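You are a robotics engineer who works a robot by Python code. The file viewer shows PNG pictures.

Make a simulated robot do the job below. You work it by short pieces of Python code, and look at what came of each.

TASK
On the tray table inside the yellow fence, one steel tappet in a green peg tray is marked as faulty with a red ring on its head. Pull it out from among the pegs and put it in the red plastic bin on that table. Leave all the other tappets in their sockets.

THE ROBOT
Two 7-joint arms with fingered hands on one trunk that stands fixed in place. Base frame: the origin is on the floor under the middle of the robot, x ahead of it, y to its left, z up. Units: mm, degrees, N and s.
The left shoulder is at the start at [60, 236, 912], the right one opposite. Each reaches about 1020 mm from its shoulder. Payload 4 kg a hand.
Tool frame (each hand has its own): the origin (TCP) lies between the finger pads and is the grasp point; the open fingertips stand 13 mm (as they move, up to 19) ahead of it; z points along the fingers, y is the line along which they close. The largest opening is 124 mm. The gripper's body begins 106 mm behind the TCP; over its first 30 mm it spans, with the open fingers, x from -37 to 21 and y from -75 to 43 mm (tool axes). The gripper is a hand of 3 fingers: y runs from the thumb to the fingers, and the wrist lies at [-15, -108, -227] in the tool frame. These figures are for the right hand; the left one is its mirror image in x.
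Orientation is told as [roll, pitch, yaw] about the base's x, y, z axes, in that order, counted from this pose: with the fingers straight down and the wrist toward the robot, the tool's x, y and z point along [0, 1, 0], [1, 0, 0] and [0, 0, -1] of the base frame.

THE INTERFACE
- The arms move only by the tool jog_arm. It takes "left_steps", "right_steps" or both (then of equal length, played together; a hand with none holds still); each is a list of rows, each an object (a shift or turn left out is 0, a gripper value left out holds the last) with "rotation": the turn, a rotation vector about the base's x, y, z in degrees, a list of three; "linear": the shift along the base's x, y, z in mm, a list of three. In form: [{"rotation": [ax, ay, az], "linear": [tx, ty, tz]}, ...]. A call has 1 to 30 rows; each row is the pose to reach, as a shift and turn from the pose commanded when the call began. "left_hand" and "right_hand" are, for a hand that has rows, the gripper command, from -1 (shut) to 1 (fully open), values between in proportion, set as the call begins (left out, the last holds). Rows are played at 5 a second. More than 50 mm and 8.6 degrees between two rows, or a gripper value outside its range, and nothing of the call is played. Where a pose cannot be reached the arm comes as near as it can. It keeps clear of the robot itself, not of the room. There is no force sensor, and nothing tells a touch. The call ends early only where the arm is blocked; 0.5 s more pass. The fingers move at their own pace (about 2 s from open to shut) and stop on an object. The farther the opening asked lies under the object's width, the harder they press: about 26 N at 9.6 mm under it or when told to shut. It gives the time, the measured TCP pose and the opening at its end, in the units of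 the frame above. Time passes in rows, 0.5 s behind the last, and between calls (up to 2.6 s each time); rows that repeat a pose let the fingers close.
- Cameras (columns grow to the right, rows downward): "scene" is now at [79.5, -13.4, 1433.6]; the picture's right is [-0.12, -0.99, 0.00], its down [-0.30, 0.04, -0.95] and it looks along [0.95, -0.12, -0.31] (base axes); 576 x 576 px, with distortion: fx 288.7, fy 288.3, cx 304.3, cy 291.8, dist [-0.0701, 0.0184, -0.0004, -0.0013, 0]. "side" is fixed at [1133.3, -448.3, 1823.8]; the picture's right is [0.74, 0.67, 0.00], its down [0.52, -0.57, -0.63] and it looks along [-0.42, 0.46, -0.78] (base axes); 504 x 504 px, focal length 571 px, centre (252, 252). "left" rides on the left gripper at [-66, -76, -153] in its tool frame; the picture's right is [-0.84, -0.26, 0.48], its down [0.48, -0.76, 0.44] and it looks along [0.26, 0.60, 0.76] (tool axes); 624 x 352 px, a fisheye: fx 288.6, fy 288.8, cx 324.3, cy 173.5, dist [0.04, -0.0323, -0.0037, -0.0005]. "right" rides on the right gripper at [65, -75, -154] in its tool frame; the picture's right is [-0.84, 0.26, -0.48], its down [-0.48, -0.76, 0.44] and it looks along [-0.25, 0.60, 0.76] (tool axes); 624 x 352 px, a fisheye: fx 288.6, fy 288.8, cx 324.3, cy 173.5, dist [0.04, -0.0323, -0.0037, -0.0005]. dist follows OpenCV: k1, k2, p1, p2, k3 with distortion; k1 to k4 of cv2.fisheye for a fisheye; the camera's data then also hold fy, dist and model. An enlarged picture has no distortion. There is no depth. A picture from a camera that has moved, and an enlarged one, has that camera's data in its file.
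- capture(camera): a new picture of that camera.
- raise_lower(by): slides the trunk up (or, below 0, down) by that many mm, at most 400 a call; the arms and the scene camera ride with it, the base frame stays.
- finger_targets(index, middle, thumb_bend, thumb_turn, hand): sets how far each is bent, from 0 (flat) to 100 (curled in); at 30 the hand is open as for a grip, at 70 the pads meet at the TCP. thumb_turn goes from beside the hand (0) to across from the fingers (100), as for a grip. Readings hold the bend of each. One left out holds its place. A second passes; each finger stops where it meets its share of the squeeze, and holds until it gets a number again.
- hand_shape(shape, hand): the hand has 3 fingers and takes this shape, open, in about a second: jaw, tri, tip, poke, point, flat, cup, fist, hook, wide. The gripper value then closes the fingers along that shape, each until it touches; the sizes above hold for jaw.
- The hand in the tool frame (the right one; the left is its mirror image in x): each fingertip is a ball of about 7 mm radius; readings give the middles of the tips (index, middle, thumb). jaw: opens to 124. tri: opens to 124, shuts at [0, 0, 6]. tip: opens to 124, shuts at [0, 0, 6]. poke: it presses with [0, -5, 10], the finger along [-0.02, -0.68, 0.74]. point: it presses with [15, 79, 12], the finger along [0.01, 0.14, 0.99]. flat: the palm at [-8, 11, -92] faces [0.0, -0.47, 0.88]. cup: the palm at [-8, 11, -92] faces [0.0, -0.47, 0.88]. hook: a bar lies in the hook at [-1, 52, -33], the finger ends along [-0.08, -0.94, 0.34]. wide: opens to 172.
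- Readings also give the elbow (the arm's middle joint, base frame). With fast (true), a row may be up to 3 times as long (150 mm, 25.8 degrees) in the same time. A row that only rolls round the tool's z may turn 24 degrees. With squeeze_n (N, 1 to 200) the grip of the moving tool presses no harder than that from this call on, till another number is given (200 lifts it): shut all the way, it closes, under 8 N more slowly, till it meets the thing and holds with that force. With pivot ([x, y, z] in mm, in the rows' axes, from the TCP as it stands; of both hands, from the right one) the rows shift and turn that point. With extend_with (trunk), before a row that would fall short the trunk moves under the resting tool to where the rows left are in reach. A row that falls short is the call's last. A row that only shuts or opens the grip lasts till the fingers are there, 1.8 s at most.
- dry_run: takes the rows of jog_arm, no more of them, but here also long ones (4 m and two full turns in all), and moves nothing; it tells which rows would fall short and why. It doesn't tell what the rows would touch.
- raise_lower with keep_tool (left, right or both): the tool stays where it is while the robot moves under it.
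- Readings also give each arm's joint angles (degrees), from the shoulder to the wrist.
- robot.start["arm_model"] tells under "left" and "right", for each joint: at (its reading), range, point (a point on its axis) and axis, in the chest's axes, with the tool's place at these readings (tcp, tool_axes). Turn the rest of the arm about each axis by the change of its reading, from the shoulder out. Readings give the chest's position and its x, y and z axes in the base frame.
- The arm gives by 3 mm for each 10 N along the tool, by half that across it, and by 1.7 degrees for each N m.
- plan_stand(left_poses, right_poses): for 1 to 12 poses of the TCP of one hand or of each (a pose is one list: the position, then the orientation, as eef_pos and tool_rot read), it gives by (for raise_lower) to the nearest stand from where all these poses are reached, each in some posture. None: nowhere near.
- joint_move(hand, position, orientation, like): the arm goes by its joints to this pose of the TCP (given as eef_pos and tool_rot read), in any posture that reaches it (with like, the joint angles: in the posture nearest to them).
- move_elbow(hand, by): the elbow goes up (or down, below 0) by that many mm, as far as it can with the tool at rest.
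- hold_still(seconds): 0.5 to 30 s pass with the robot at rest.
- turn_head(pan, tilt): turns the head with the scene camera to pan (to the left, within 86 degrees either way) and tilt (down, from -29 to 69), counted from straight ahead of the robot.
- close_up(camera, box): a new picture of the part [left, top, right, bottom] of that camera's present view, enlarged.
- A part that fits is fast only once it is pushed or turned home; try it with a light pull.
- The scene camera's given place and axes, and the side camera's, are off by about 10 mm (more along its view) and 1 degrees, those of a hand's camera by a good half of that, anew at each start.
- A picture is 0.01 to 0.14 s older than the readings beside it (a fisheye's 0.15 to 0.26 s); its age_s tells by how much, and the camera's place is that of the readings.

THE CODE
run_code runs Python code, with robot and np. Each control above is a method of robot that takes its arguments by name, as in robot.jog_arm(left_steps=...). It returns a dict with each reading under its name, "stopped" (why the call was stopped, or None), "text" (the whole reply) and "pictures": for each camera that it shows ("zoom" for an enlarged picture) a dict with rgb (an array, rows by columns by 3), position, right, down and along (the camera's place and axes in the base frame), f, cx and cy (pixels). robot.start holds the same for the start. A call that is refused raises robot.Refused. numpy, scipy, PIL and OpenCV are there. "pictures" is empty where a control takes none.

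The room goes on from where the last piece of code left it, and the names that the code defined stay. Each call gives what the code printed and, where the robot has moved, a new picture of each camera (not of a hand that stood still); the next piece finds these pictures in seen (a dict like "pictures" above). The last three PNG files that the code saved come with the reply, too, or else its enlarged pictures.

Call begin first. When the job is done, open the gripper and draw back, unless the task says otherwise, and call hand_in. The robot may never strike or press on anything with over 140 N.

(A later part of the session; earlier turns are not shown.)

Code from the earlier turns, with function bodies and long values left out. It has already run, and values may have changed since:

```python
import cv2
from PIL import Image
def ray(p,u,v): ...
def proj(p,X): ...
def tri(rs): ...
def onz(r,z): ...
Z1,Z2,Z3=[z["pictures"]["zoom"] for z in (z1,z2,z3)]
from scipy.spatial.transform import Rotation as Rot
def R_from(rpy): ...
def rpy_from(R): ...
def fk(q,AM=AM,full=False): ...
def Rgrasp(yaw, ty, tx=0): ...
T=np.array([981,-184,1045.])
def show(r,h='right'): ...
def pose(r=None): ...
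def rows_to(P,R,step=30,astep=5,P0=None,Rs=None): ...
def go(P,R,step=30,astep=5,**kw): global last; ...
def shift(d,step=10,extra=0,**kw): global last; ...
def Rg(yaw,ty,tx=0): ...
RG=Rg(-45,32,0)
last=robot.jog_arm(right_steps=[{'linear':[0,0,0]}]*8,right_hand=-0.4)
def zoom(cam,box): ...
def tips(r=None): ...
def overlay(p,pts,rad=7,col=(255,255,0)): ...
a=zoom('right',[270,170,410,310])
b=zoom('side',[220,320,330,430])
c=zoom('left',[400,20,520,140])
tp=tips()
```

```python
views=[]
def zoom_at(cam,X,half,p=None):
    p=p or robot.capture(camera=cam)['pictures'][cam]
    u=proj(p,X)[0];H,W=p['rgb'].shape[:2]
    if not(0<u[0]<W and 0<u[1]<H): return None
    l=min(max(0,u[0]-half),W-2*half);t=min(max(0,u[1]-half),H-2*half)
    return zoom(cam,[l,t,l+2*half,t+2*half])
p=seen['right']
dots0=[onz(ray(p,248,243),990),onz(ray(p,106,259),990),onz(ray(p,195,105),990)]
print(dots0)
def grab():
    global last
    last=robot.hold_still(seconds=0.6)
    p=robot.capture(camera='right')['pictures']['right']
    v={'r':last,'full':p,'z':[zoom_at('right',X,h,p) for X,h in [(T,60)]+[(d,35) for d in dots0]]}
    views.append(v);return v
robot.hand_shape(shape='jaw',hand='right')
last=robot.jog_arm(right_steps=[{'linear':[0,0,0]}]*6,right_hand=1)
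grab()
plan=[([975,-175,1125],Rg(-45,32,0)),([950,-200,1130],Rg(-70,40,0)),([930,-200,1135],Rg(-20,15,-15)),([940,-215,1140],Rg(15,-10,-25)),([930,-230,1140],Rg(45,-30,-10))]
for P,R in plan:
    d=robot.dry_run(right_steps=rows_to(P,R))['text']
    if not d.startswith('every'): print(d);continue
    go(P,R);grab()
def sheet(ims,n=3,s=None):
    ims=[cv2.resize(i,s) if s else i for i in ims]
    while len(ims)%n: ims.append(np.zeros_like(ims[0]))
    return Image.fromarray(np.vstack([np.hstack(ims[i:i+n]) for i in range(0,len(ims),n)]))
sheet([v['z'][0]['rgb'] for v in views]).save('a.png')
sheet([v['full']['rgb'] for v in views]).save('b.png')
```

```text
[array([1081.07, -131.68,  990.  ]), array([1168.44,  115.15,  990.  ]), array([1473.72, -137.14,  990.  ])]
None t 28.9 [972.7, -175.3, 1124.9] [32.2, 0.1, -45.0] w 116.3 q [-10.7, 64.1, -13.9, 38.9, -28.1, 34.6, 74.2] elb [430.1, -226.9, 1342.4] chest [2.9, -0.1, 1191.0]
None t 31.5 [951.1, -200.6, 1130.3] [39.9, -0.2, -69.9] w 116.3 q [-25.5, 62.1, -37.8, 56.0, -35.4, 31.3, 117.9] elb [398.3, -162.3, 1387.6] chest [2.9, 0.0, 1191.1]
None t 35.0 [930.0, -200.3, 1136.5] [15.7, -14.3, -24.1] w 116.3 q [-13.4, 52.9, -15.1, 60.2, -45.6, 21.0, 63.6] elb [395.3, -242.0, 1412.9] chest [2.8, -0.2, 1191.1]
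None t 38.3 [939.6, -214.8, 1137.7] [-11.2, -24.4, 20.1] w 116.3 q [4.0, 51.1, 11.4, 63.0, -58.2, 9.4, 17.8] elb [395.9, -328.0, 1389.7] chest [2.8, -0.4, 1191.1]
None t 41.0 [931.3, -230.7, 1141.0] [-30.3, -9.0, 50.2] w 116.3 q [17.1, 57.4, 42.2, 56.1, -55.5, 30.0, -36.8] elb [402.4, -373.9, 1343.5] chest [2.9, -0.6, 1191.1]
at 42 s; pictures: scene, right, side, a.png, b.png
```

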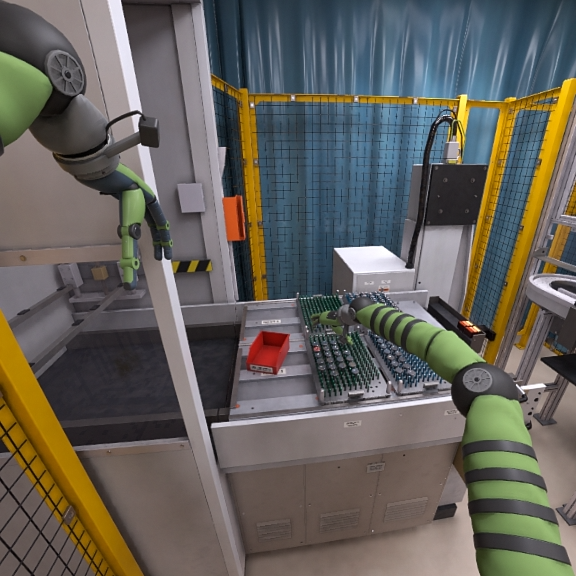

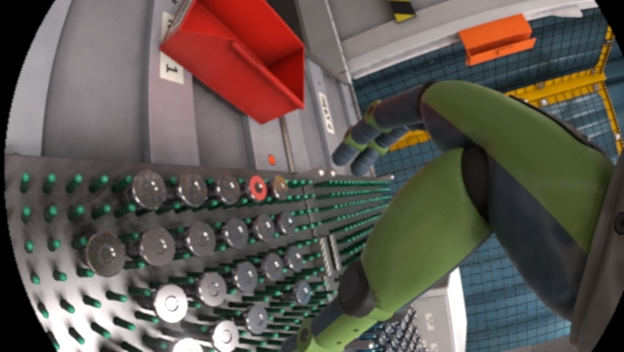

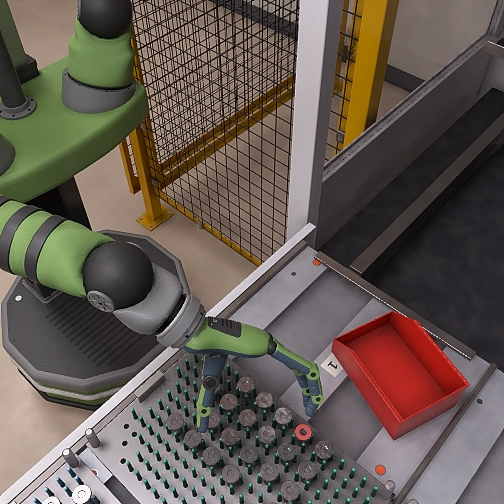

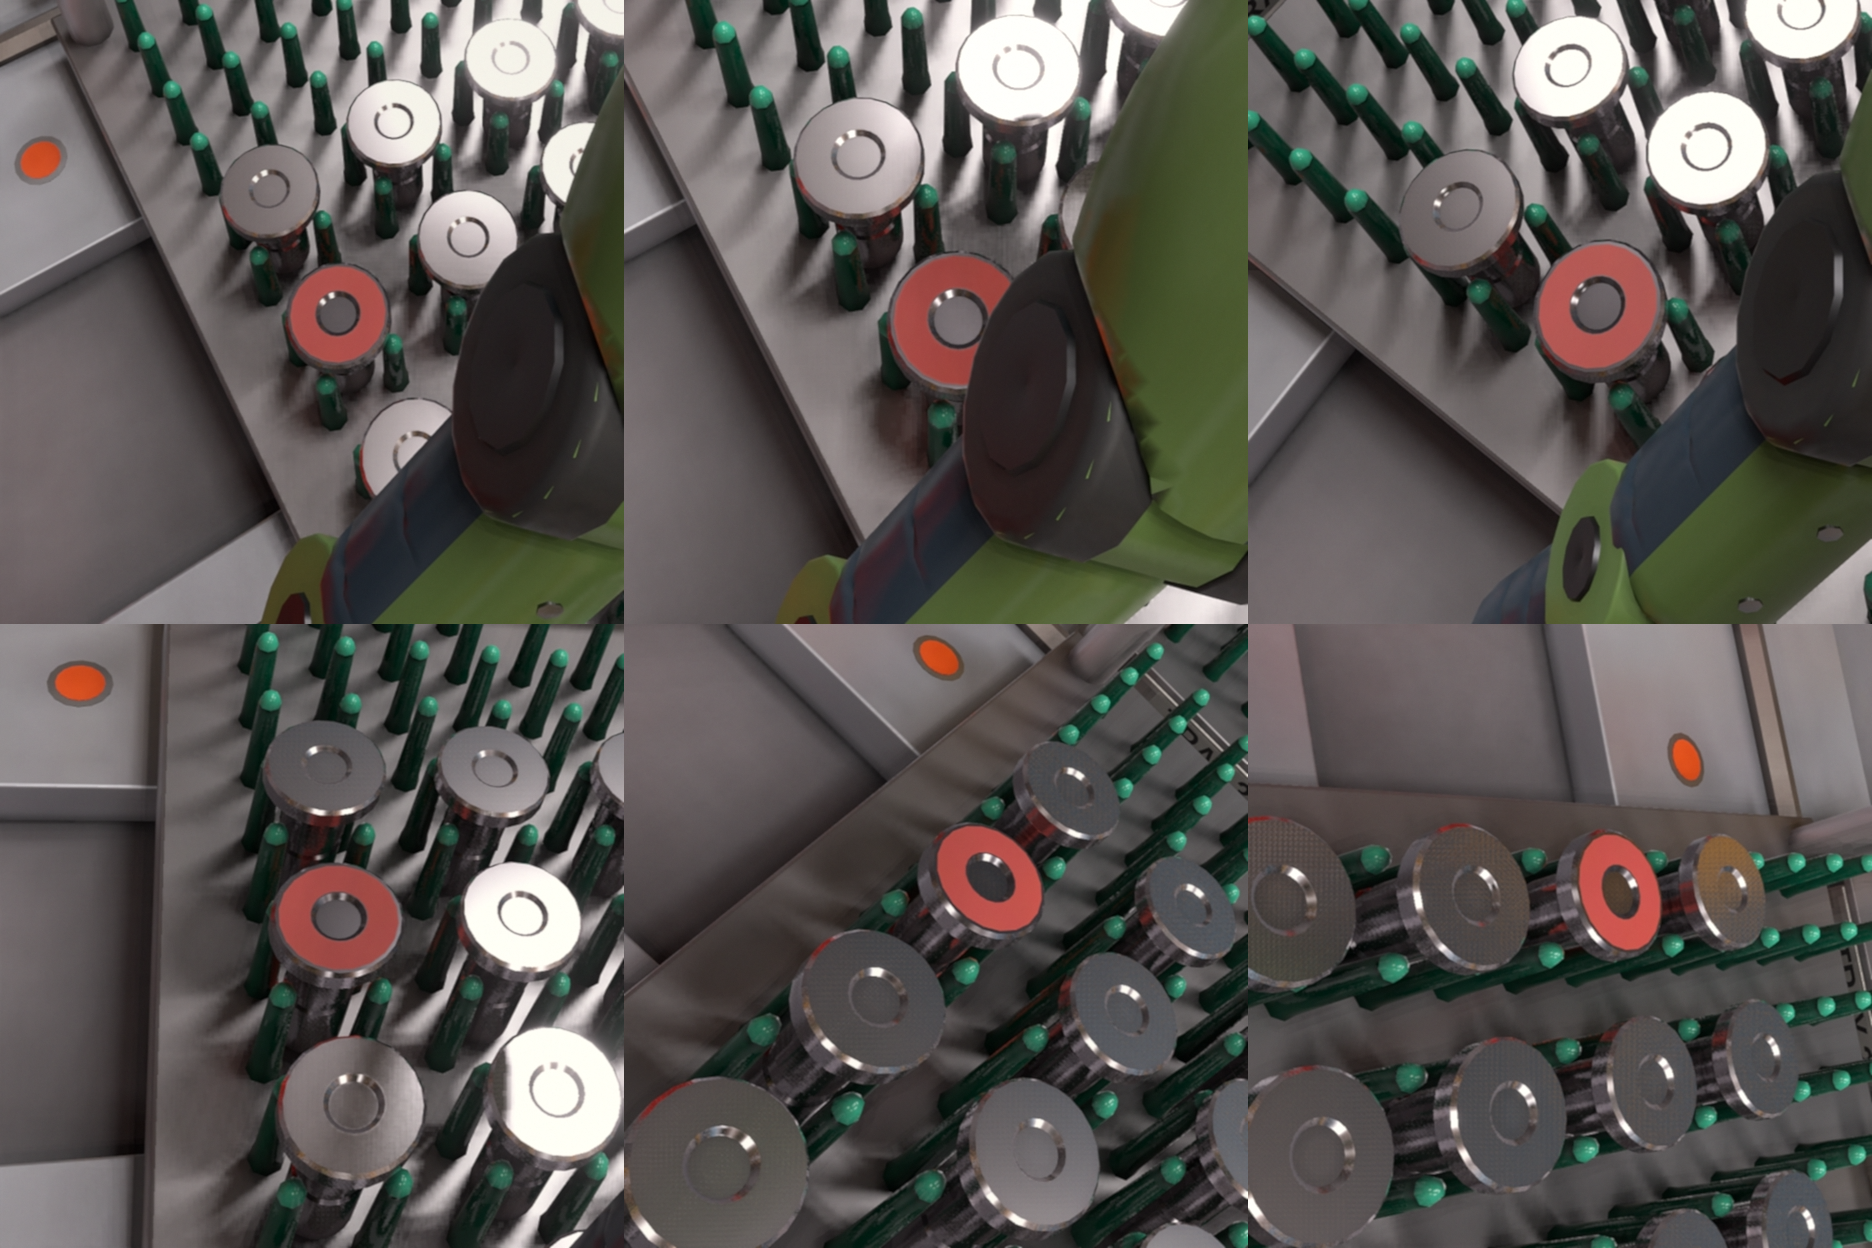

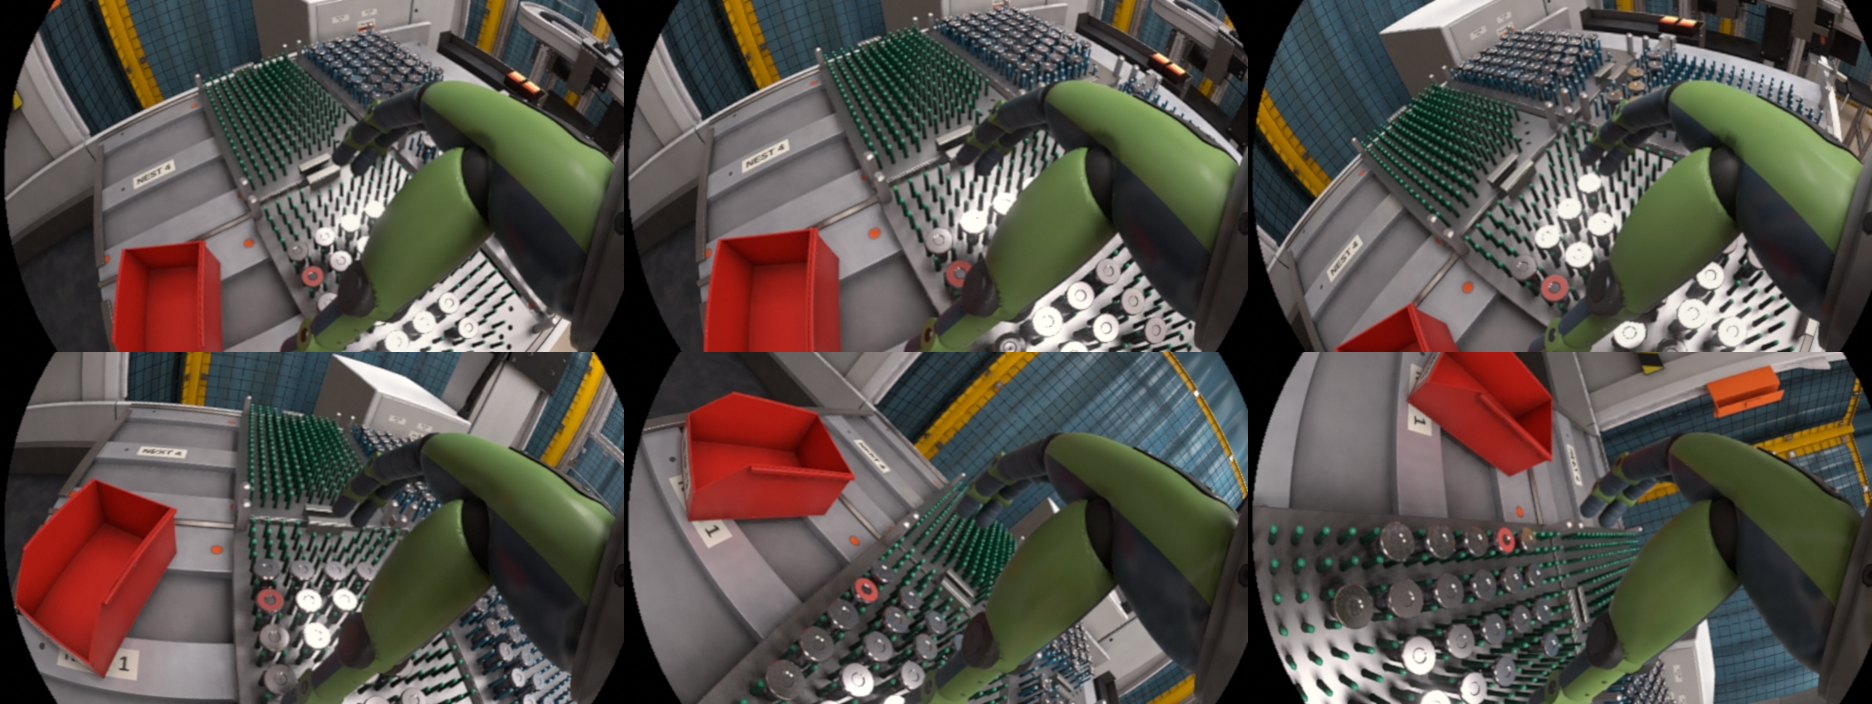

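```python
from scipy.optimize import least_squares
def blob(p,kind):
    if p is None: return None
    im=p['rgb'].astype(float);R_,G,B=im[...,0],im[...,1],im[...,2]
    if kind=='ring': m=(R_>130)&(R_>1.55*G)&(B>0.7*G)&(G>45)
    else: m=(R_>140)&(R_>1.6*G)&(B<0.75*G)&(G>45)
    m=cv2.morphologyEx(m.astype(np.uint8),cv2.MORPH_OPEN,np.ones((5,5),np.uint8))
    cs,_=cv2.findContours(m,cv2.RETR_EXTERNAL,cv2.CHAIN_APPROX_NONE)
    best=None
    for c in cs:
        if len(c)<25: continue
        e=cv2.fitEllipse(c);A=cv2.contourArea(c);Ae=np.pi*e[1][0]*e[1][1]/4
        pts=c[:,0,:].astype(float)
        th=np.radians(e[2]);d=(pts-e[0])@np.array([[np.cos(th),-np.sin(th)],[np.sin(th),np.cos(th)]])
        res=np.std(np.hypot(d[:,0]/(e[1][0]/2),d[:,1]/(e[1][1]/2)))*min(e[1])/2
        if res<0.9 and (best is None or A>best[0]): best=(A,e,pts,res)
    return best
obs=[]
for i,v in enumerate(views):
    for j,p in enumerate(v['z']):
        b=blob(p,'ring' if j==0 else 'dot')
        print(i,j,None if b is None else (np.round(b[1][0],1),np.round(b[1][1]),round(b[3],2),onz(ray(p,*b[1][0]),1045 if j==0 else 990)))
        if b is not None: obs.append((i,j,p,b))
robot.hand_shape(shape='tip',hand='right')
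last=robot.jog_arm(right_steps=[{'linear':[0,0,0]}]*8,right_hand=-0.5);show(last);print(last['right_fingertips'],last['right_bend'])
P,R=pose()
a=zoom_at('side',P-R[:,2]*30,45);b=zoom_at('right',P,45);c=zoom_at('scene',P,40)
SV=[(last,a,b,c)]
Image.fromarray(a['rgb']).resize((1008,1008),Image.LANCZOS).save('a.png');Image.fromarray(b['rgb']).save('b.png');Image.fromarray(c['rgb']).save('c.png')
```

```text
0 0 (array([337.6, 313.8]), array([93., 96.]), np.float64(0.31), array([ 972.03, -184.33, 1045.  ]))
0 1 (array([338. , 295.1]), array([58., 71.]), np.float64(0.27), array([1080.06, -132.76,  990.  ]))
0 2 (array([381.9, 272.4]), array([24., 40.]), np.float64(0.76), array([1167.56,  112.5 ,  990.  ]))
0 3 (array([332.1, 338.8]), array([21., 39.]), np.float64(0.24), array([1473.05, -133.92,  990.  ]))
1 0 None
1 1 (array([325.5, 282.6]), array([72., 89.]), np.float64(0.28), array([1082.8 , -131.88,  990.  ]))
1 2 (array([379. , 269.3]), array([24., 44.]), np.float64(0.7), array([1171.48,  116.66,  990.  ]))
1 3 (array([325.9, 336.5]), array([20., 42.]), np.float64(0.21), array([1478.7 , -132.82,  990.  ]))
2 0 (array([349.2, 306.1]), array([113., 126.]), np.float64(0.3), array([ 973.2 , -182.38, 1045.  ]))
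2 1 (array([331.3, 285.7]), array([62., 86.]), np.float64(0.27), array([1081.85, -129.97,  990.  ]))
2 2 None
2 3 (array([329.2, 323.3]), array([17., 40.]), np.float64(0.21), array([1476.15, -131.02,  990.  ]))
3 0 (array([338. , 293.2]), array([102., 119.]), np.float64(0.3), array([ 978.97, -184.18, 1045.  ]))
3 1 (array([339.2, 275. ]), array([57., 81.]), np.float64(0.28), array([1087.43, -131.94,  990.  ]))
3 2 (array([388. , 322.7]), array([17., 41.]), np.float64(0.59), array([1175.71,  116.  ,  990.  ]))
3 3 (array([330.7, 323.4]), array([16., 41.]), np.float64(0.22), array([1484.97, -134.26,  990.  ]))
4 0 (array([365.1, 254.1]), array([ 86., 118.]), np.float64(0.3), array([ 988.96, -183.62, 1045.  ]))
4 1 (array([388.6, 262.3]), array([49., 79.]), np.float64(0.25), array([1098.02, -131.76,  990.  ]))
4 2 None
4 3 (array([344.3, 294.4]), array([12., 37.]), np.float64(0.21), array([1507.83, -136.54,  990.  ]))
5 0 (array([371.4, 267.7]), array([ 76., 118.]), np.float64(0.27), array([ 993.25, -177.33, 1045.  ]))
5 1 (array([396. , 291.2]), array([42., 73.]), np.float64(0.28), array([1103.11, -126.02,  990.  ]))
5 2 None
5 3 None
None t 48.0 [931.2, -230.6, 1141.0] [-30.2, -8.9, 50.1] w 31.9 q [17.0, 57.4, 42.1, 56.1, -55.5, 30.0, -36.8] elb [401.9, -370.0, 1341.6] chest [2.8, -0.6, 1191.1]
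[[0.4, 22.2, 4.7], [-9.5, -6.6, -58.0], [1.1, -25.6, 8.3]] [60.0, 93.0, 58.0, 100.0]
at 48 s; pictures: scene, right, side, a.png, b.png, c.png
```

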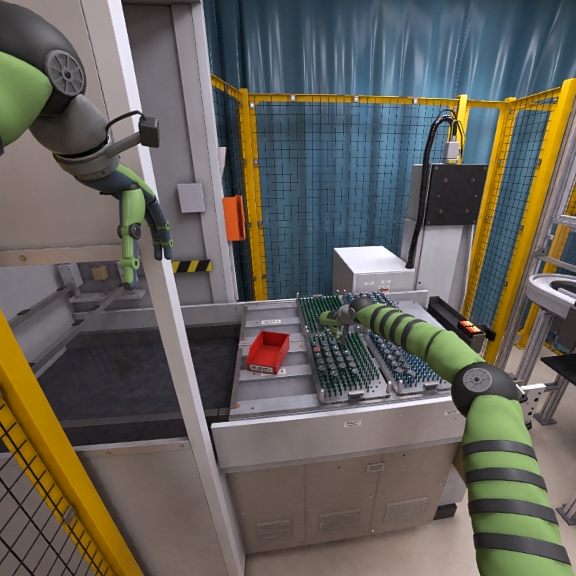

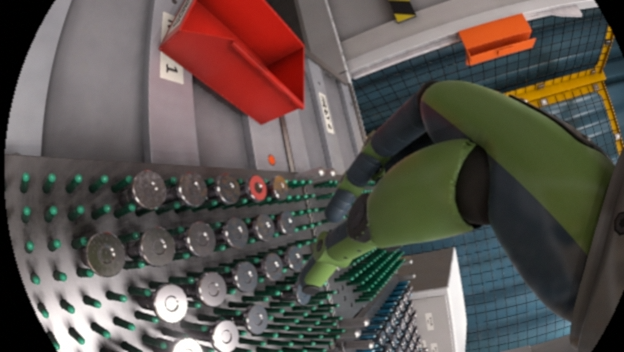

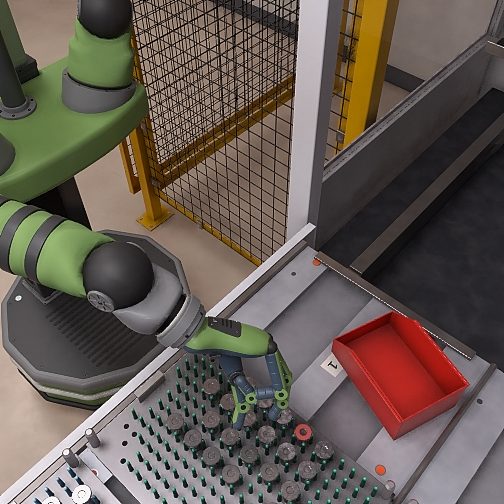

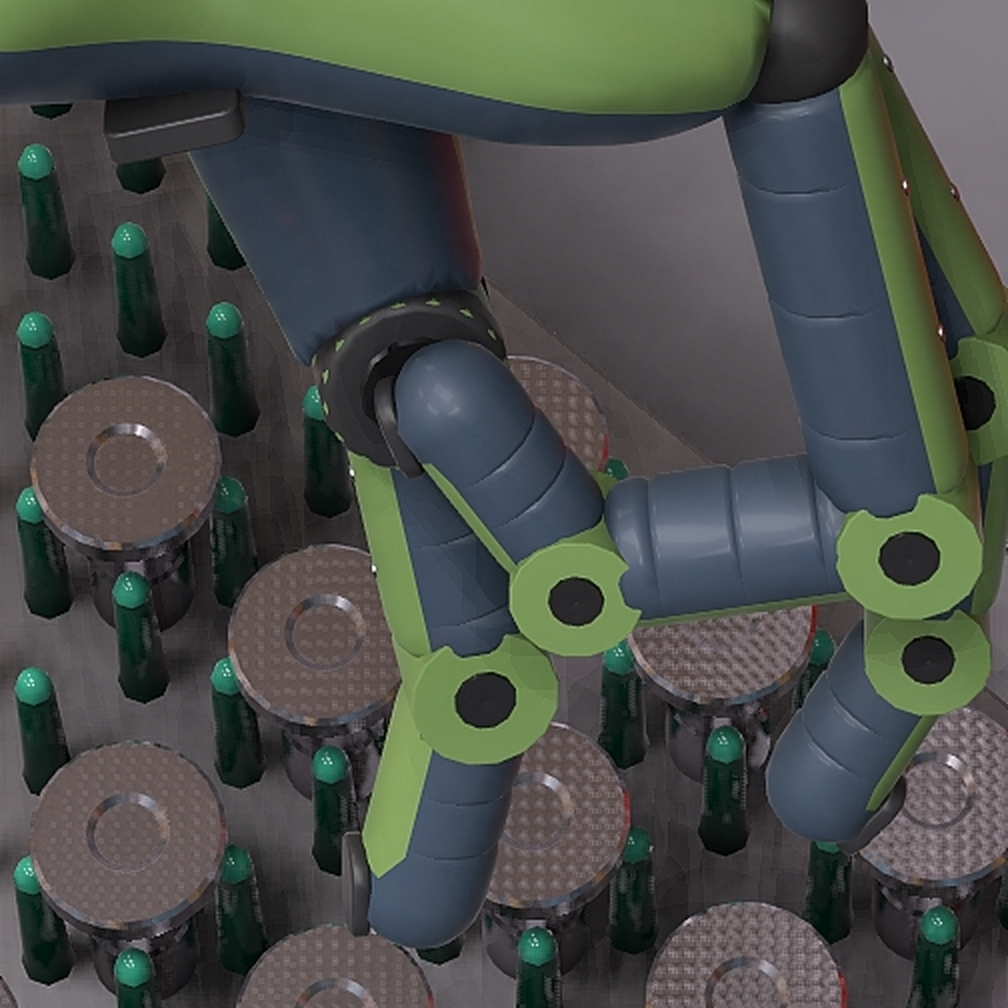

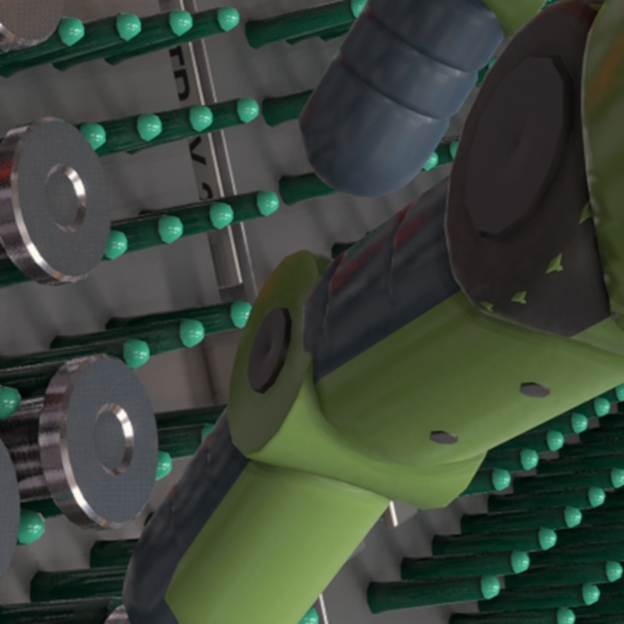

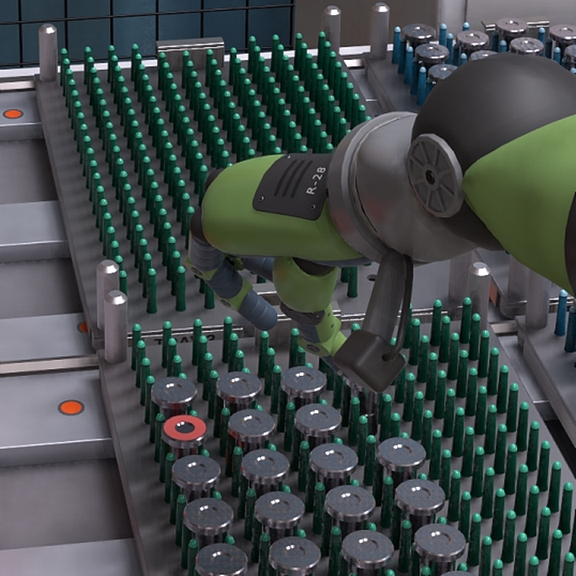

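```python
def corr(p,x):
    A=np.array([p['right'],p['down'],p['along']],float).T
    U,_,Vt=np.linalg.svd(A);A=U@Vt
    q=dict(p);q['position']=np.array(p['position'])+A@x[:3]
    B=A@Rot.from_rotvec(np.radians(x[3:6])).as_matrix()
    q['right'],q['down'],q['along']=B.T
    return q
def back(p,pts,z):
    d=((pts[:,0]-p['cx'])/p['f'])[:,None]*p['right']+((pts[:,1]-p['cy'])/p['f'])[:,None]*p['down']+p['along']
    return p['position']+d*((z-p['position'][2])/d[:,2])[:,None]
def center_px(p,b,z):
    Q=back(p,b[2],z)[:,:2]
    s=np.linalg.lstsq(np.c_[2*Q,np.ones(len(Q))],(Q**2).sum(1),rcond=None)[0]
    return proj(p,[s[0],s[1],z])[0],np.sqrt(s[2]+s[0]**2+s[1]**2)
O=[(i,j,p,center_px(p,b,1038 if j==0 else 985)[0]) for i,j,p,b in obs if j!=2]
O.append((-1,0,Z3,center_px(Z3,blob(Z3,'ring'),1038)[0]))
O.append((-1,1,Z3,center_px(Z3,blob(Z3,'dot'),985)[0]))
def res(x,verbose=False):
    out=[]
    for i,j,p,u in O:
        X=x[6+3*j:9+3*j];o,d=ray(corr(p,x[:6]),*u)
        e=np.cross(X-o,d);w=1/(0.3+0.001*np.linalg.norm(X-o))
        if verbose: print(i,j,np.round(np.linalg.norm(e),2))
        out+=list(e*w)
    out+=list(x[:3]/5)+list(x[3:6]/0.6)+list((x[12:15]-dots0[1])*0.01)
    return np.array(out)
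x0=np.r_[np.zeros(6),T,dots0[0],dots0[1],dots0[2]]
s=least_squares(res,x0);HX=s.x[:6];print(s.x);res(s.x,True)
print(np.sqrt(np.diag(np.linalg.inv(s.jac.T@s.jac))))
T=s.x[6:9]
for i,j,p,b in obs:
    if j==0: print(center_px(corr(p,HX),b,T[2])[1])
```

```text
[  -0.18    1.99    2.27    0.5    -0.67    0.24  971.24 -179.65 1060.03
 1077.85 -129.77 1003.41 1168.44  115.15  990.   1474.89 -128.82  998.38]
0 0 0.61
0 1 0.63
0 3 1.06
1 1 0.39
1 3 0.49
2 0 0.19
2 1 0.39
2 3 0.69
3 0 1.36
3 1 1.49
3 3 1.68
4 0 0.73
4 1 0.73
4 3 0.66
5 0 0.09
5 1 0.13
-1 0 0.38
-1 1 0.44
[  1.34   0.86   1.47   0.11   0.14   0.15   1.46   0.48   2.16   1.95
   0.77   2.35 100.   100.   100.     8.01   1.13   3.6 ]
11.037891678378951
10.973371843234524
10.96972954405109
10.99325574875234
11.049828101162099
at 48 s; pictures: none, as the robot has not moved
```

```python
def aligned(p):
    q=corr(p,HX);b=blob(p,'ring');u=center_px(q,b,T[2])[0];o,d=ray(q,*u)
    q['position']=q['position']+((T-o)-d*((T-o)@d));return q
V={i:aligned(views[i]['z'][0]) for i in (0,2,3,4,5)}
def m(d):
    X,e=tri([ray(V[i],*u) for i,u in d.items()]);return X-T,e
print('peg near-left',m({0:(327,387),2:(374,398),3:(283,373),4:(271,279),5:(285,236)}))
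print('peg near-right',m({0:(392,345),2:(430,307),3:(380,368),4:(342,346),5:(302,329)}))
print('peg next far-left',m({0:(262,258),2:(230,291),3:(274,212),4:(369,183),5:(409,235)}))
print('peg next far-right',m({0:(323,221),2:(286,214),3:(364,209),4:(431,244),5:(420,321)}))
print('far nb',m({0:(269,188),2:(210,205),3:(326,141),4:(447,164),5:(483,265)}))
print('right nb',m({0:(468,237),2:(458,147),3:(523,290),4:(498,387),5:(404,458)}))
print('diag nb',m({0:(394,121),2:(321,66),3:(495,144),4:(567,281),5:(514,431)}))
print('near nb',m({3:(354,478),4:(254,373),5:(228,269)}))
# top-down rectified view at head height
def rect(p,z,C=None,half=45,s=8):
    C=T if C is None else C
    g=np.arange(-half,half,1/s);xx,yy=np.meshgrid(-g,-g,indexing='ij')
    X=np.c_[C[0]+xx.ravel(),C[1]+yy.ravel(),np.full(xx.size,z)]-p['position']
    u=(X@p['right'])/(X@p['along'])*p['f']+p['cx'];v=(X@p['down'])/(X@p['along'])*p['f']+p['cy']
    return cv2.remap(p['rgb'],u.reshape(xx.shape).astype(np.float32),v.reshape(xx.shape).astype(np.float32),cv2.INTER_CUBIC)
ims=[]
for i in (0,5):
    im=rect(V[i],T[2])
    for dx in (-36,0,36):
        for dy in (0,-36): cv2.circle(im,(360-dy*8,360-dx*8),int(12.5*8),(0,255,255),1,cv2.LINE_AA)
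    ims.append(im)
sheet(ims,2).save('a.png')
p=V[5];im=p['rgb'].copy()
th=np.linspace(0,2*np.pi,60)
for dz,col in ((0,(0,255,255)),(-5,(255,255,0))):
    u=proj(p,T+np.c_[12.5*np.cos(th),12.5*np.sin(th),np.full(60,dz)])
    for a in u: cv2.circle(im,(int(round(a[0])),int(round(a[1]))),0,col,-1)
Image.fromarray(im[170:370,270:470]).resize((800,800),Image.BICUBIC).save('b.png')
```

```text
peg near-left (array([-10.08,   9.07, -10.66]), [0.3, 0.2, 0.1, 0.2, 0.3])
peg near-right (array([ -9.65,  -8.97, -10.83]), [0.3, 0.6, 0.1, 0.1, 0.1])
peg next far-left (array([ 25.68,   9.13, -10.41]), [0.6, 0.5, 0.6, 0.1, 0.2])
peg next far-right (array([ 27.  ,  -9.08, -12.1 ]), [0.5, 0.3, 0.4, 0.3, 0.5])
far nb (array([36.47, -0.02, -1.13]), [0.1, 0.4, 0.0, 0.5, 0.1])
right nb (array([  0.29, -36.05,  -1.33]), [0.1, 0.0, 0.4, 0.5, 0.0])
diag nb (array([ 36.05, -35.91,  -0.93]), [0.2, 0.2, 0.5, 0.3, 0.5])
near nb (array([-36.44,   0.1 ,   0.71]), [0.2, 0.1, 0.2])
at 48 s; pictures: a.png, b.png
```

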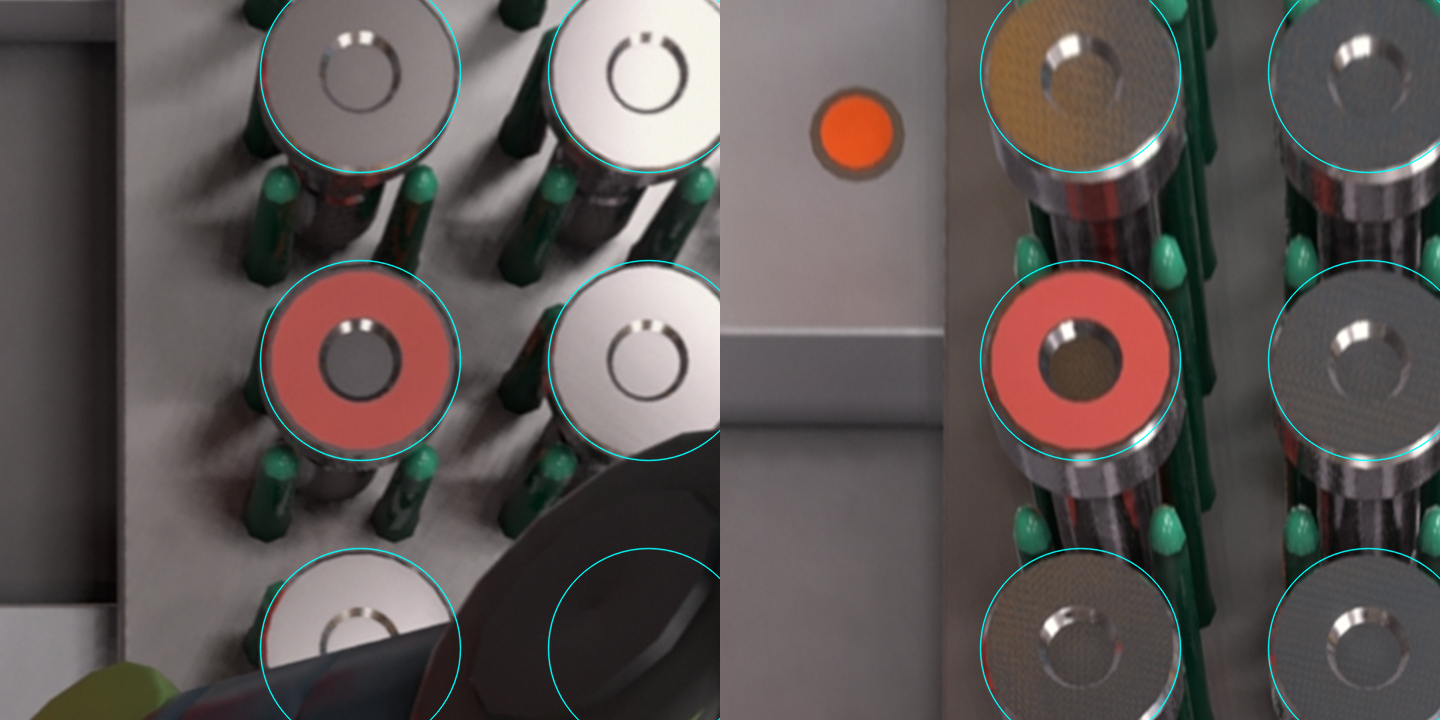

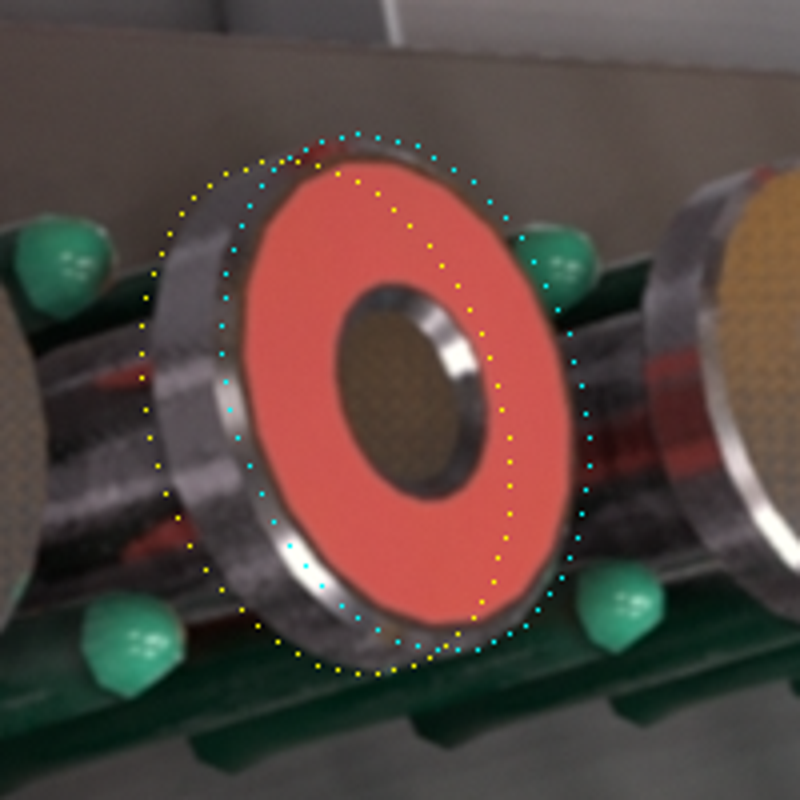

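```python
D1=s.x[9:12]
zd=zoom('side',[350,440,410,500]);bd=blob(zd,'dot');print(bd[1])
a=SV[0][1];r0=SV[0][0];tp0=tips(r0)
SO=[(Z1,center_px(Z1,blob(Z1,'ring'),1045)[0],T,0.3),(zd,bd[1][0],D1,1.0)]
for u,g in (((324,305),(36,0)),((169,176),(-36,0)),((181,312),(0,-36)),((95,116),(-72,0)),((261,381),(36,-36)),((103,247),(-36,-36)),((113,390),(0,-72)),((36,320),(-36,-72)),((193,463),(36,-72)),((22,54),(-108,0))):
    SO.append((Z1,u,T+np.r_[g,-0.3],0.4))
SO+=[(a,(823/2,787/2),tp0[0],1.0),(a,(430/2,886/2),tp0[2],1.0),(a,(455/2,397/2),tp0[1],1.0)]
def res2(x,v=False):
    out=[]
    for p,u,X,sg in SO:
        o,d=ray(corr(p,x),*u);e=np.cross(X-o,d);out+=list(e/sg)
        if v: print(np.linalg.norm(e).round(2),end=' ')
    return np.r_[out,x[:2]/10,x[2]/20,x[3:]/1]
s2=least_squares(res2,np.zeros(6));SX=s2.x;print(SX);res2(SX,True);print()
ac=corr(a,SX);P,R=pose(r0)
def on_tool_x(p,u,xt):
    o,d=ray(p,*u);o=R.T@(o-P);d=R.T@d;return o+d*(xt-o[0])/d[0]
print('view dir in tool',R.T@ray(ac,300,400)[1])
for n,u,xt in (('idx tip',(823,787),0),('idx DIP',(928,660),-7),('th tip',(430,886),1),('th IP',(485,700),-8),('mid tip',(455,397),-9.5),('mid DIP',(576,600),-17),('mid PIP',(909,558),-18),('idx nail',(905,800),0),('th nail',(342,885),0)):
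    print(n,on_tool_x(ac,(u[0]/2,u[1]/2),xt))
print('mm per px(1008)',((P-ac['position'])@ac['along'])/ac['f']/2)
bc=corr(SV[0][2],HX)
Image.fromarray(overlay(bc,tp0[[0,2]])).save('b.png')
Image.fromarray(overlay(ac,tp0)).resize((1008,1008),Image.LANCZOS).save('a.png')
```

```text
((255.9869384765625, 251.69918823242188), (64.360595703125, 73.92525482177734), 136.56964111328125)
[  2.25   1.65 -11.65   0.87  -0.63   0.75]
0.46 1.34 0.16 0.39 0.45 0.64 0.44 0.13 0.11 0.34 0.18 0.78 1.85 0.64 2.28 
view dir in tool [ 0.8  -0.1   0.59]
idx tip [ 0.   20.69  5.78]
idx DIP [ -7.    36.11 -13.12]
th tip [  1.   -25.9    8.96]
th IP [ -8.   -12.94 -20.48]
mid tip [ -9.5   -7.25 -60.53]
mid DIP [-17.     0.82 -37.05]
mid PIP [-18.    37.33 -34.35]
idx nail [ 0.   29.42  9.76]
th nail [  0.   -35.46   5.67]
mm per px(1008) 0.11361188529618918
at 48 s; pictures: b.png, a.png
```

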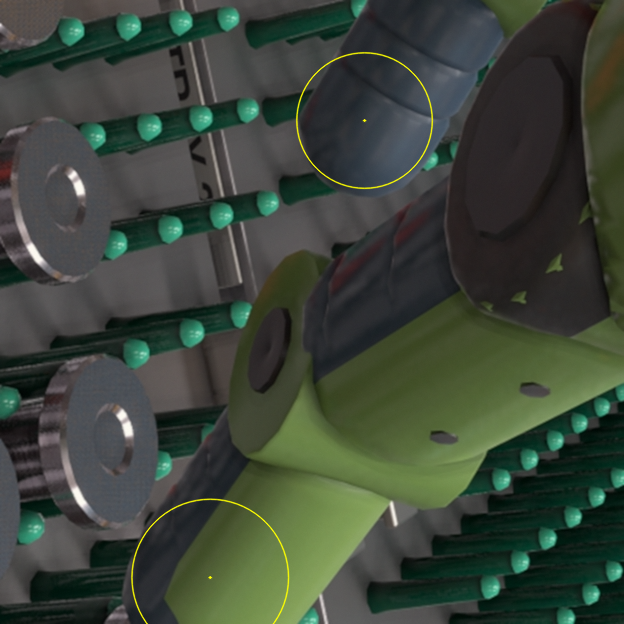

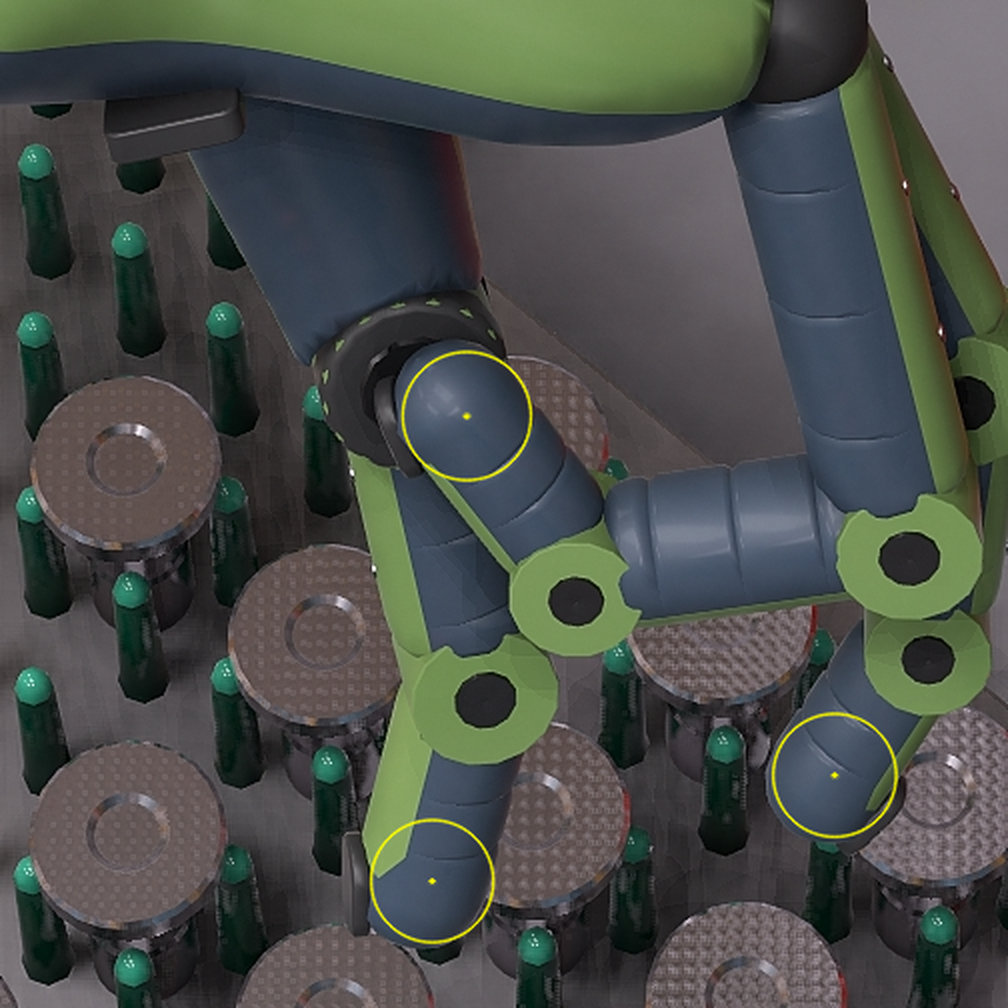

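```python
for xt in (7,8,9,10,11): print(xt,on_tool_x(bc,(268,350),xt),on_tool_x(ac,(485/2,700/2),2-xt))
from scipy.optimize import brentq
RH=12.4;TH=4.6
def sd_head(X,c):
    r=np.hypot(X[...,0]-c[0],X[...,1]-c[1])-RH;z=np.abs(X[...,2]+TH/2)-TH/2
    return np.hypot(np.maximum(r,0),np.maximum(z,0))+np.minimum(np.maximum(r,z),0)
PEG=np.array([(x,y) for x in np.arange(-45,46,18) for y in np.arange(-45,10,18)],float)
NB=[(36,0),(-36,0),(0,-36),(36,-36),(-36,-36)]
def sd_pegs(X):
    r=np.hypot(X[:,None,0]-PEG[:,0],X[:,None,1]-PEG[:,1]);dz=np.maximum(X[:,None,2]+11,0)
    return (np.hypot(r,dz)-2.4-0.03*np.maximum(-11-X[:,None,2],0)).min(1)
def sd_nb(X): return np.min([sd_head(X,c) for c in NB],0)
ss=np.linspace(0,1,40)[:,None]
def fingers(oi,ot):
    I=np.array([0,oi,4.9]);Th=np.array([1,-ot,8.2])
    return I+ss*np.array([0,15,-19]),Th+ss*np.array([0,12,-29])
def solve(yaw,ty,tx,zi=-2.5):
    R=Rg(yaw,ty,tx)
    def contact(F,rad):
        d=sd_head(F,(0,0));k=d.argmin();X=F[k];r=np.hypot(*X[:2])
        C=np.r_[X[:2]*RH/r,np.clip(X[2],-TH,0)];return d[k]-rad,C,(C-X)/np.linalg.norm(C-X)
    def f(x):
        A,B=fingers(x[3]-1.3,x[3]+1.3);A=A@R.T+x[:3];B=B@R.T+x[:3]
        d1,C1,n1=contact(A,7);d2,C2,n2=contact(B,7.8)
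        return [d1,d2,A[0,2]-zi,(C1[0]*C2[1]-C1[1]*C2[0])/RH],A,B,C1,C2,n1,n2
    x=least_squares(lambda x:f(x)[0],np.r_[-R[:,2]*6+[0,0,-3],20],diff_step=None,x_scale=1).x
    e,A,B,C1,C2,n1,n2=f(x);L=(C2-C1)/np.linalg.norm(C2-C1)
    ang=np.degrees([np.arccos(np.clip(n1@L,-1,1)),np.arccos(np.clip(-n2@L,-1,1))])
    cl=[(sd_nb(A)-7).min(),(sd_pegs(A)-7).min(),(sd_nb(B)-7.8).min(),(sd_pegs(B)-7.8).min()]
    A2,B2=fingers(x[3]-1.3+3.5,x[3]+1.3+3.5);A2=A2@R.T+x[:3];B2=B2@R.T+x[:3]
    cl2=[(sd_nb(A2)-7).min(),(sd_nb(B2)-7.8).min()]
    W=T+x[:3]+R@np.array([-15,-108,-227])
    return x,ang,np.array(cl),np.array(cl2),np.linalg.norm(W-[60,-235,1220]),np.linalg.norm(W+[0,0,70]-[60,-235,1220]),A[0],B[0],np.abs(e).max()
np.set_printoptions(precision=1,suppress=True,linewidth=200)
for yaw in (-50,-45,-40,-35):
    for ty,tx in ((30,0),(25,-5),(25,-10),(20,-10),(15,-15),(20,-15),(10,-20),(15,-20)):
        o=solve(yaw,ty,tx);print(yaw,ty,tx,'x',o[0],'ang',o[1],'cl',o[2],o[3],'reach %.0f %.0f'%o[4:6],o[6],o[7],round(o[8],2))
```

```text
7 [ 7.   -9.52 -4.48] [ -5.   -13.36 -18.38]
8 [  8.   -10.68  -7.01] [ -6.   -13.22 -19.08]
9 [  9.   -11.84  -9.54] [ -7.   -13.08 -19.78]
10 [ 10.   -13.   -12.07] [ -8.   -12.94 -20.48]
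11 [ 11.   -14.16 -14.59] [ -9.   -12.8  -21.19]
-50 30 0 x [-1.6 -0.4  1.7 21.3] ang [ 5.8 15.8] cl [2.  1.4 6.4 2.9] [1.9 6. ] reach 746 752 [ 13.2 -14.2  -2.5] [-12.3  20.1  -4.9] 0.0
-50 25 -5 x [-1.4  0.6  0.3 21.7] ang [ 5.8 14. ] cl [2.5 1.4 6.8 1.9] [2.3 6.5] reach 753 759 [ 13.  -14.4  -2.5] [-11.7  21.   -8.5] 0.0
-50 25 -10 x [-1.3  1.3 -1.4 22. ] ang [5.8 6. ] cl [2.4 1.5 6.6 1.1] [2.1 6.3] reach 747 752 [ 12.8 -14.6  -2.5] [-10.5  21.7 -11.9] 0.0
-50 20 -10 x [-1.3  1.3 -1.3 22. ] ang [5.8 6.4] cl [2.9 1.5 7.1 0.8] [2.5 6.8] reach 761 766 [ 12.6 -14.7  -2.5] [-11.3  21.  -12.4] 0.0
-50 15 -15 x [-1.1  1.6 -3.1 22.1] ang [5.8 4.2] cl [ 3.4  1.5  7.4 -0.4] [2.9 7.2] reach 769 774 [ 12.5 -14.9  -2.5] [-10.8  20.3 -16.4] 0.0
-50 20 -15 x [-1.   1.8 -3.1 22.1] ang [5.8 4. ] cl [ 3.   1.5  7.  -0. ] [2.5 6.8] reach 756 760 [ 12.6 -14.8  -2.5] [ -9.8  21.2 -15.9] 0.0
-50 10 -20 x [-1.1  1.5 -5.  22.1] ang [5.8 3.7] cl [ 3.8  1.5  7.6 -1.6] [3.2 7.5] reach 778 782 [ 12.3 -15.   -2.5] [-10.6  18.7 -20.3] 0.0
-50 15 -20 x [-0.8  1.8 -4.9 22.1] ang [5.8 3.4] cl [ 3.5  1.5  7.3 -1.2] [2.9 7.1] reach 765 769 [ 12.4 -14.9  -2.5] [ -9.3  19.7 -19.9] 0.0
-45 30 0 x [-1.5 -0.6  1.7 21.3] ang [ 5.8 15.8] cl [3.9 1.4 5.  2.5] [3.2 4.4] reach 746 752 [ 14.4 -13.   -2.5] [-14.   19.   -4.9] 0.0
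-45 25 -5 x [-1.4  0.5  0.3 21.7] ang [ 5.8 14. ] cl [4.4 1.4 5.4 1.5] [4.5 4.8] reach 749 755 [ 14.2 -13.3  -2.5] [-13.5  19.9  -8.5] 0.0
-45 25 -10 x [-1.4  1.2 -1.4 22. ] ang [5.8 6. ] cl [4.2 1.4 5.1 0.6] [4.2 4.5] reach 742 746 [ 14.  -13.4  -2.5] [-12.3  20.7 -11.9] 0.0
-45 20 -10 x [-1.4  1.1 -1.3 22. ] ang [5.8 6.4] cl [4.7 1.4 5.5 0.3] [4.6 5. ] reach 754 760 [ 13.9 -13.6  -2.5] [-13.   19.9 -12.4] 0.0
-45 15 -15 x [-1.3  1.5 -3.1 22.1] ang [5.8 4.2] cl [ 5.2  1.4  5.8 -0.8] [5.  5.3] reach 760 765 [ 13.7 -13.7  -2.5] [-12.5  19.3 -16.4] 0.0
-45 20 -15 x [-1.1  1.7 -3.1 22.1] ang [5.8 4. ] cl [ 4.7  1.4  5.4 -0.5] [4.6 4.9] reach 748 752 [ 13.8 -13.6  -2.5] [-11.6  20.2 -15.9] 0.0
-45 10 -20 x [-1.2  1.4 -5.  22.1] ang [5.8 3.7] cl [ 5.6  1.4  5.9 -2. ] [5.2 5.5] reach 766 770 [ 13.5 -13.9  -2.5] [-12.2  17.7 -20.3] 0.0
-45 15 -20 x [-1.   1.7 -4.9 22.1] ang [5.8 3.4] cl [ 5.2  1.4  5.6 -1.7] [4.9 5.1] reach 754 758 [ 13.6 -13.8  -2.5] [-11.   18.8 -19.9] 0.0
-40 30 0 x [-1.5 -0.7  1.7 21.3] ang [ 5.8 15.8] cl [4.2 1.6 3.6 2.3] [2.7 2.7] reach 747 753 [ 15.5 -11.7  -2.5] [-15.6  17.7  -4.9] 0.0
-40 25 -5 x [-1.5  0.4  0.3 21.7] ang [ 5.8 14. ] cl [4.5 1.6 3.9 1.2] [3.7 3. ] reach 747 753 [ 15.3 -12.   -2.5] [-15.2  18.6  -8.5] 0.0
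-40 25 -10 x [-1.5  1.1 -1.4 22. ] ang [5.8 6. ] cl [4.8 1.5 3.6 0.4] [4.1 2.7] reach 738 743 [ 15.1 -12.2  -2.5] [-14.1  19.5 -11.9] 0.0
-40 20 -10 x [-1.5  1.  -1.3 22. ] ang [5.8 6.4] cl [4.9 1.5 4.  0.1] [4.2 3.1] reach 749 755 [ 15.  -12.3  -2.5] [-14.7  18.7 -12.4] 0.0
-40 15 -15 x [-1.4  1.4 -3.1 22.1] ang [5.8 4.2] cl [ 5.1  1.5  4.2 -1. ] [4.5 3.3] reach 752 757 [ 14.9 -12.5  -2.5] [-14.2  18.1 -16.4] 0.0
-40 20 -15 x [-1.3  1.6 -3.1 22.1] ang [5.8 4. ] cl [ 5.   1.5  3.9 -0.8] [4.4 3. ] reach 741 745 [ 15.  -12.3  -2.5] [-13.3  19.1 -15.9] 0.0
-40 10 -20 x [-1.3  1.3 -5.  22.1] ang [5.8 3.7] cl [ 5.4  1.5  4.2 -2.1] [4.7 3.5] reach 756 760 [ 14.7 -12.7  -2.5] [-13.7  16.5 -20.3] 0.0
-40 15 -20 x [-1.1  1.6 -4.9 22.1] ang [5.8 3.4] cl [ 5.3  1.5  4.  -2. ] [4.7 3.2] reach 745 748 [ 14.8 -12.6  -2.5] [-12.6  17.8 -19.9] 0.0
-35 30 0 x [-1.4 -0.8  1.7 21.3] ang [ 5.8 15.8] cl [2.7 2.  2.2 2.3] [1.4 1. ] reach 750 756 [ 16.4 -10.3  -2.5] [-17.1  16.2  -4.9] 0.0
-35 25 -5 x [-1.5  0.2  0.3 21.7] ang [ 5.8 14. ] cl [3.  1.9 2.4 1.2] [1.8 1.2] reach 747 753 [ 16.3 -10.6  -2.5] [-16.7  17.3  -8.5] 0.0
-35 25 -10 x [-1.6  0.9 -1.4 22. ] ang [5.8 6. ] cl [3.2 1.8 2.2 0.3] [2.2 1. ] reach 735 740 [ 16.1 -10.8  -2.5] [-15.7  18.2 -11.9] 0.0
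-35 20 -10 x [-1.6  0.9 -1.3 22. ] ang [5.8 6.4] cl [3.4 1.8 2.4 0.1] [2.3 1.2] reach 746 751 [ 16.  -10.9  -2.5] [-16.3  17.4 -12.4] 0.0
-35 15 -15 x [-1.5  1.3 -3.1 22.1] ang [5.8 4.2] cl [ 3.6  1.7  2.6 -1. ] [2.5 1.4] reach 746 751 [ 15.9 -11.1  -2.5] [-15.7  16.8 -16.4] 0.0
-35 20 -15 x [-1.4  1.5 -3.1 22.1] ang [5.8 4. ] cl [ 3.4  1.8  2.3 -0.9] [2.5 1.2] reach 736 740 [ 16.  -11.   -2.5] [-14.9  17.9 -15.9] 0.0
-35 10 -20 x [-1.4  1.2 -5.  22.1] ang [5.8 3.7] cl [ 3.8  1.7  2.6 -2.1] [2.8 1.5] reach 747 751 [ 15.7 -11.3  -2.5] [-15.   15.3 -20.3] 0.0
-35 15 -20 x [-1.2  1.5 -4.9 22.1] ang [5.8 3.4] cl [ 3.7  1.7  2.4 -2. ] [2.8 1.3] reach 737 741 [ 15.8 -11.2  -2.5] [-14.1  16.6 -19.9] 0.0
at 48 s; pictures: none, as the robot has not moved
```

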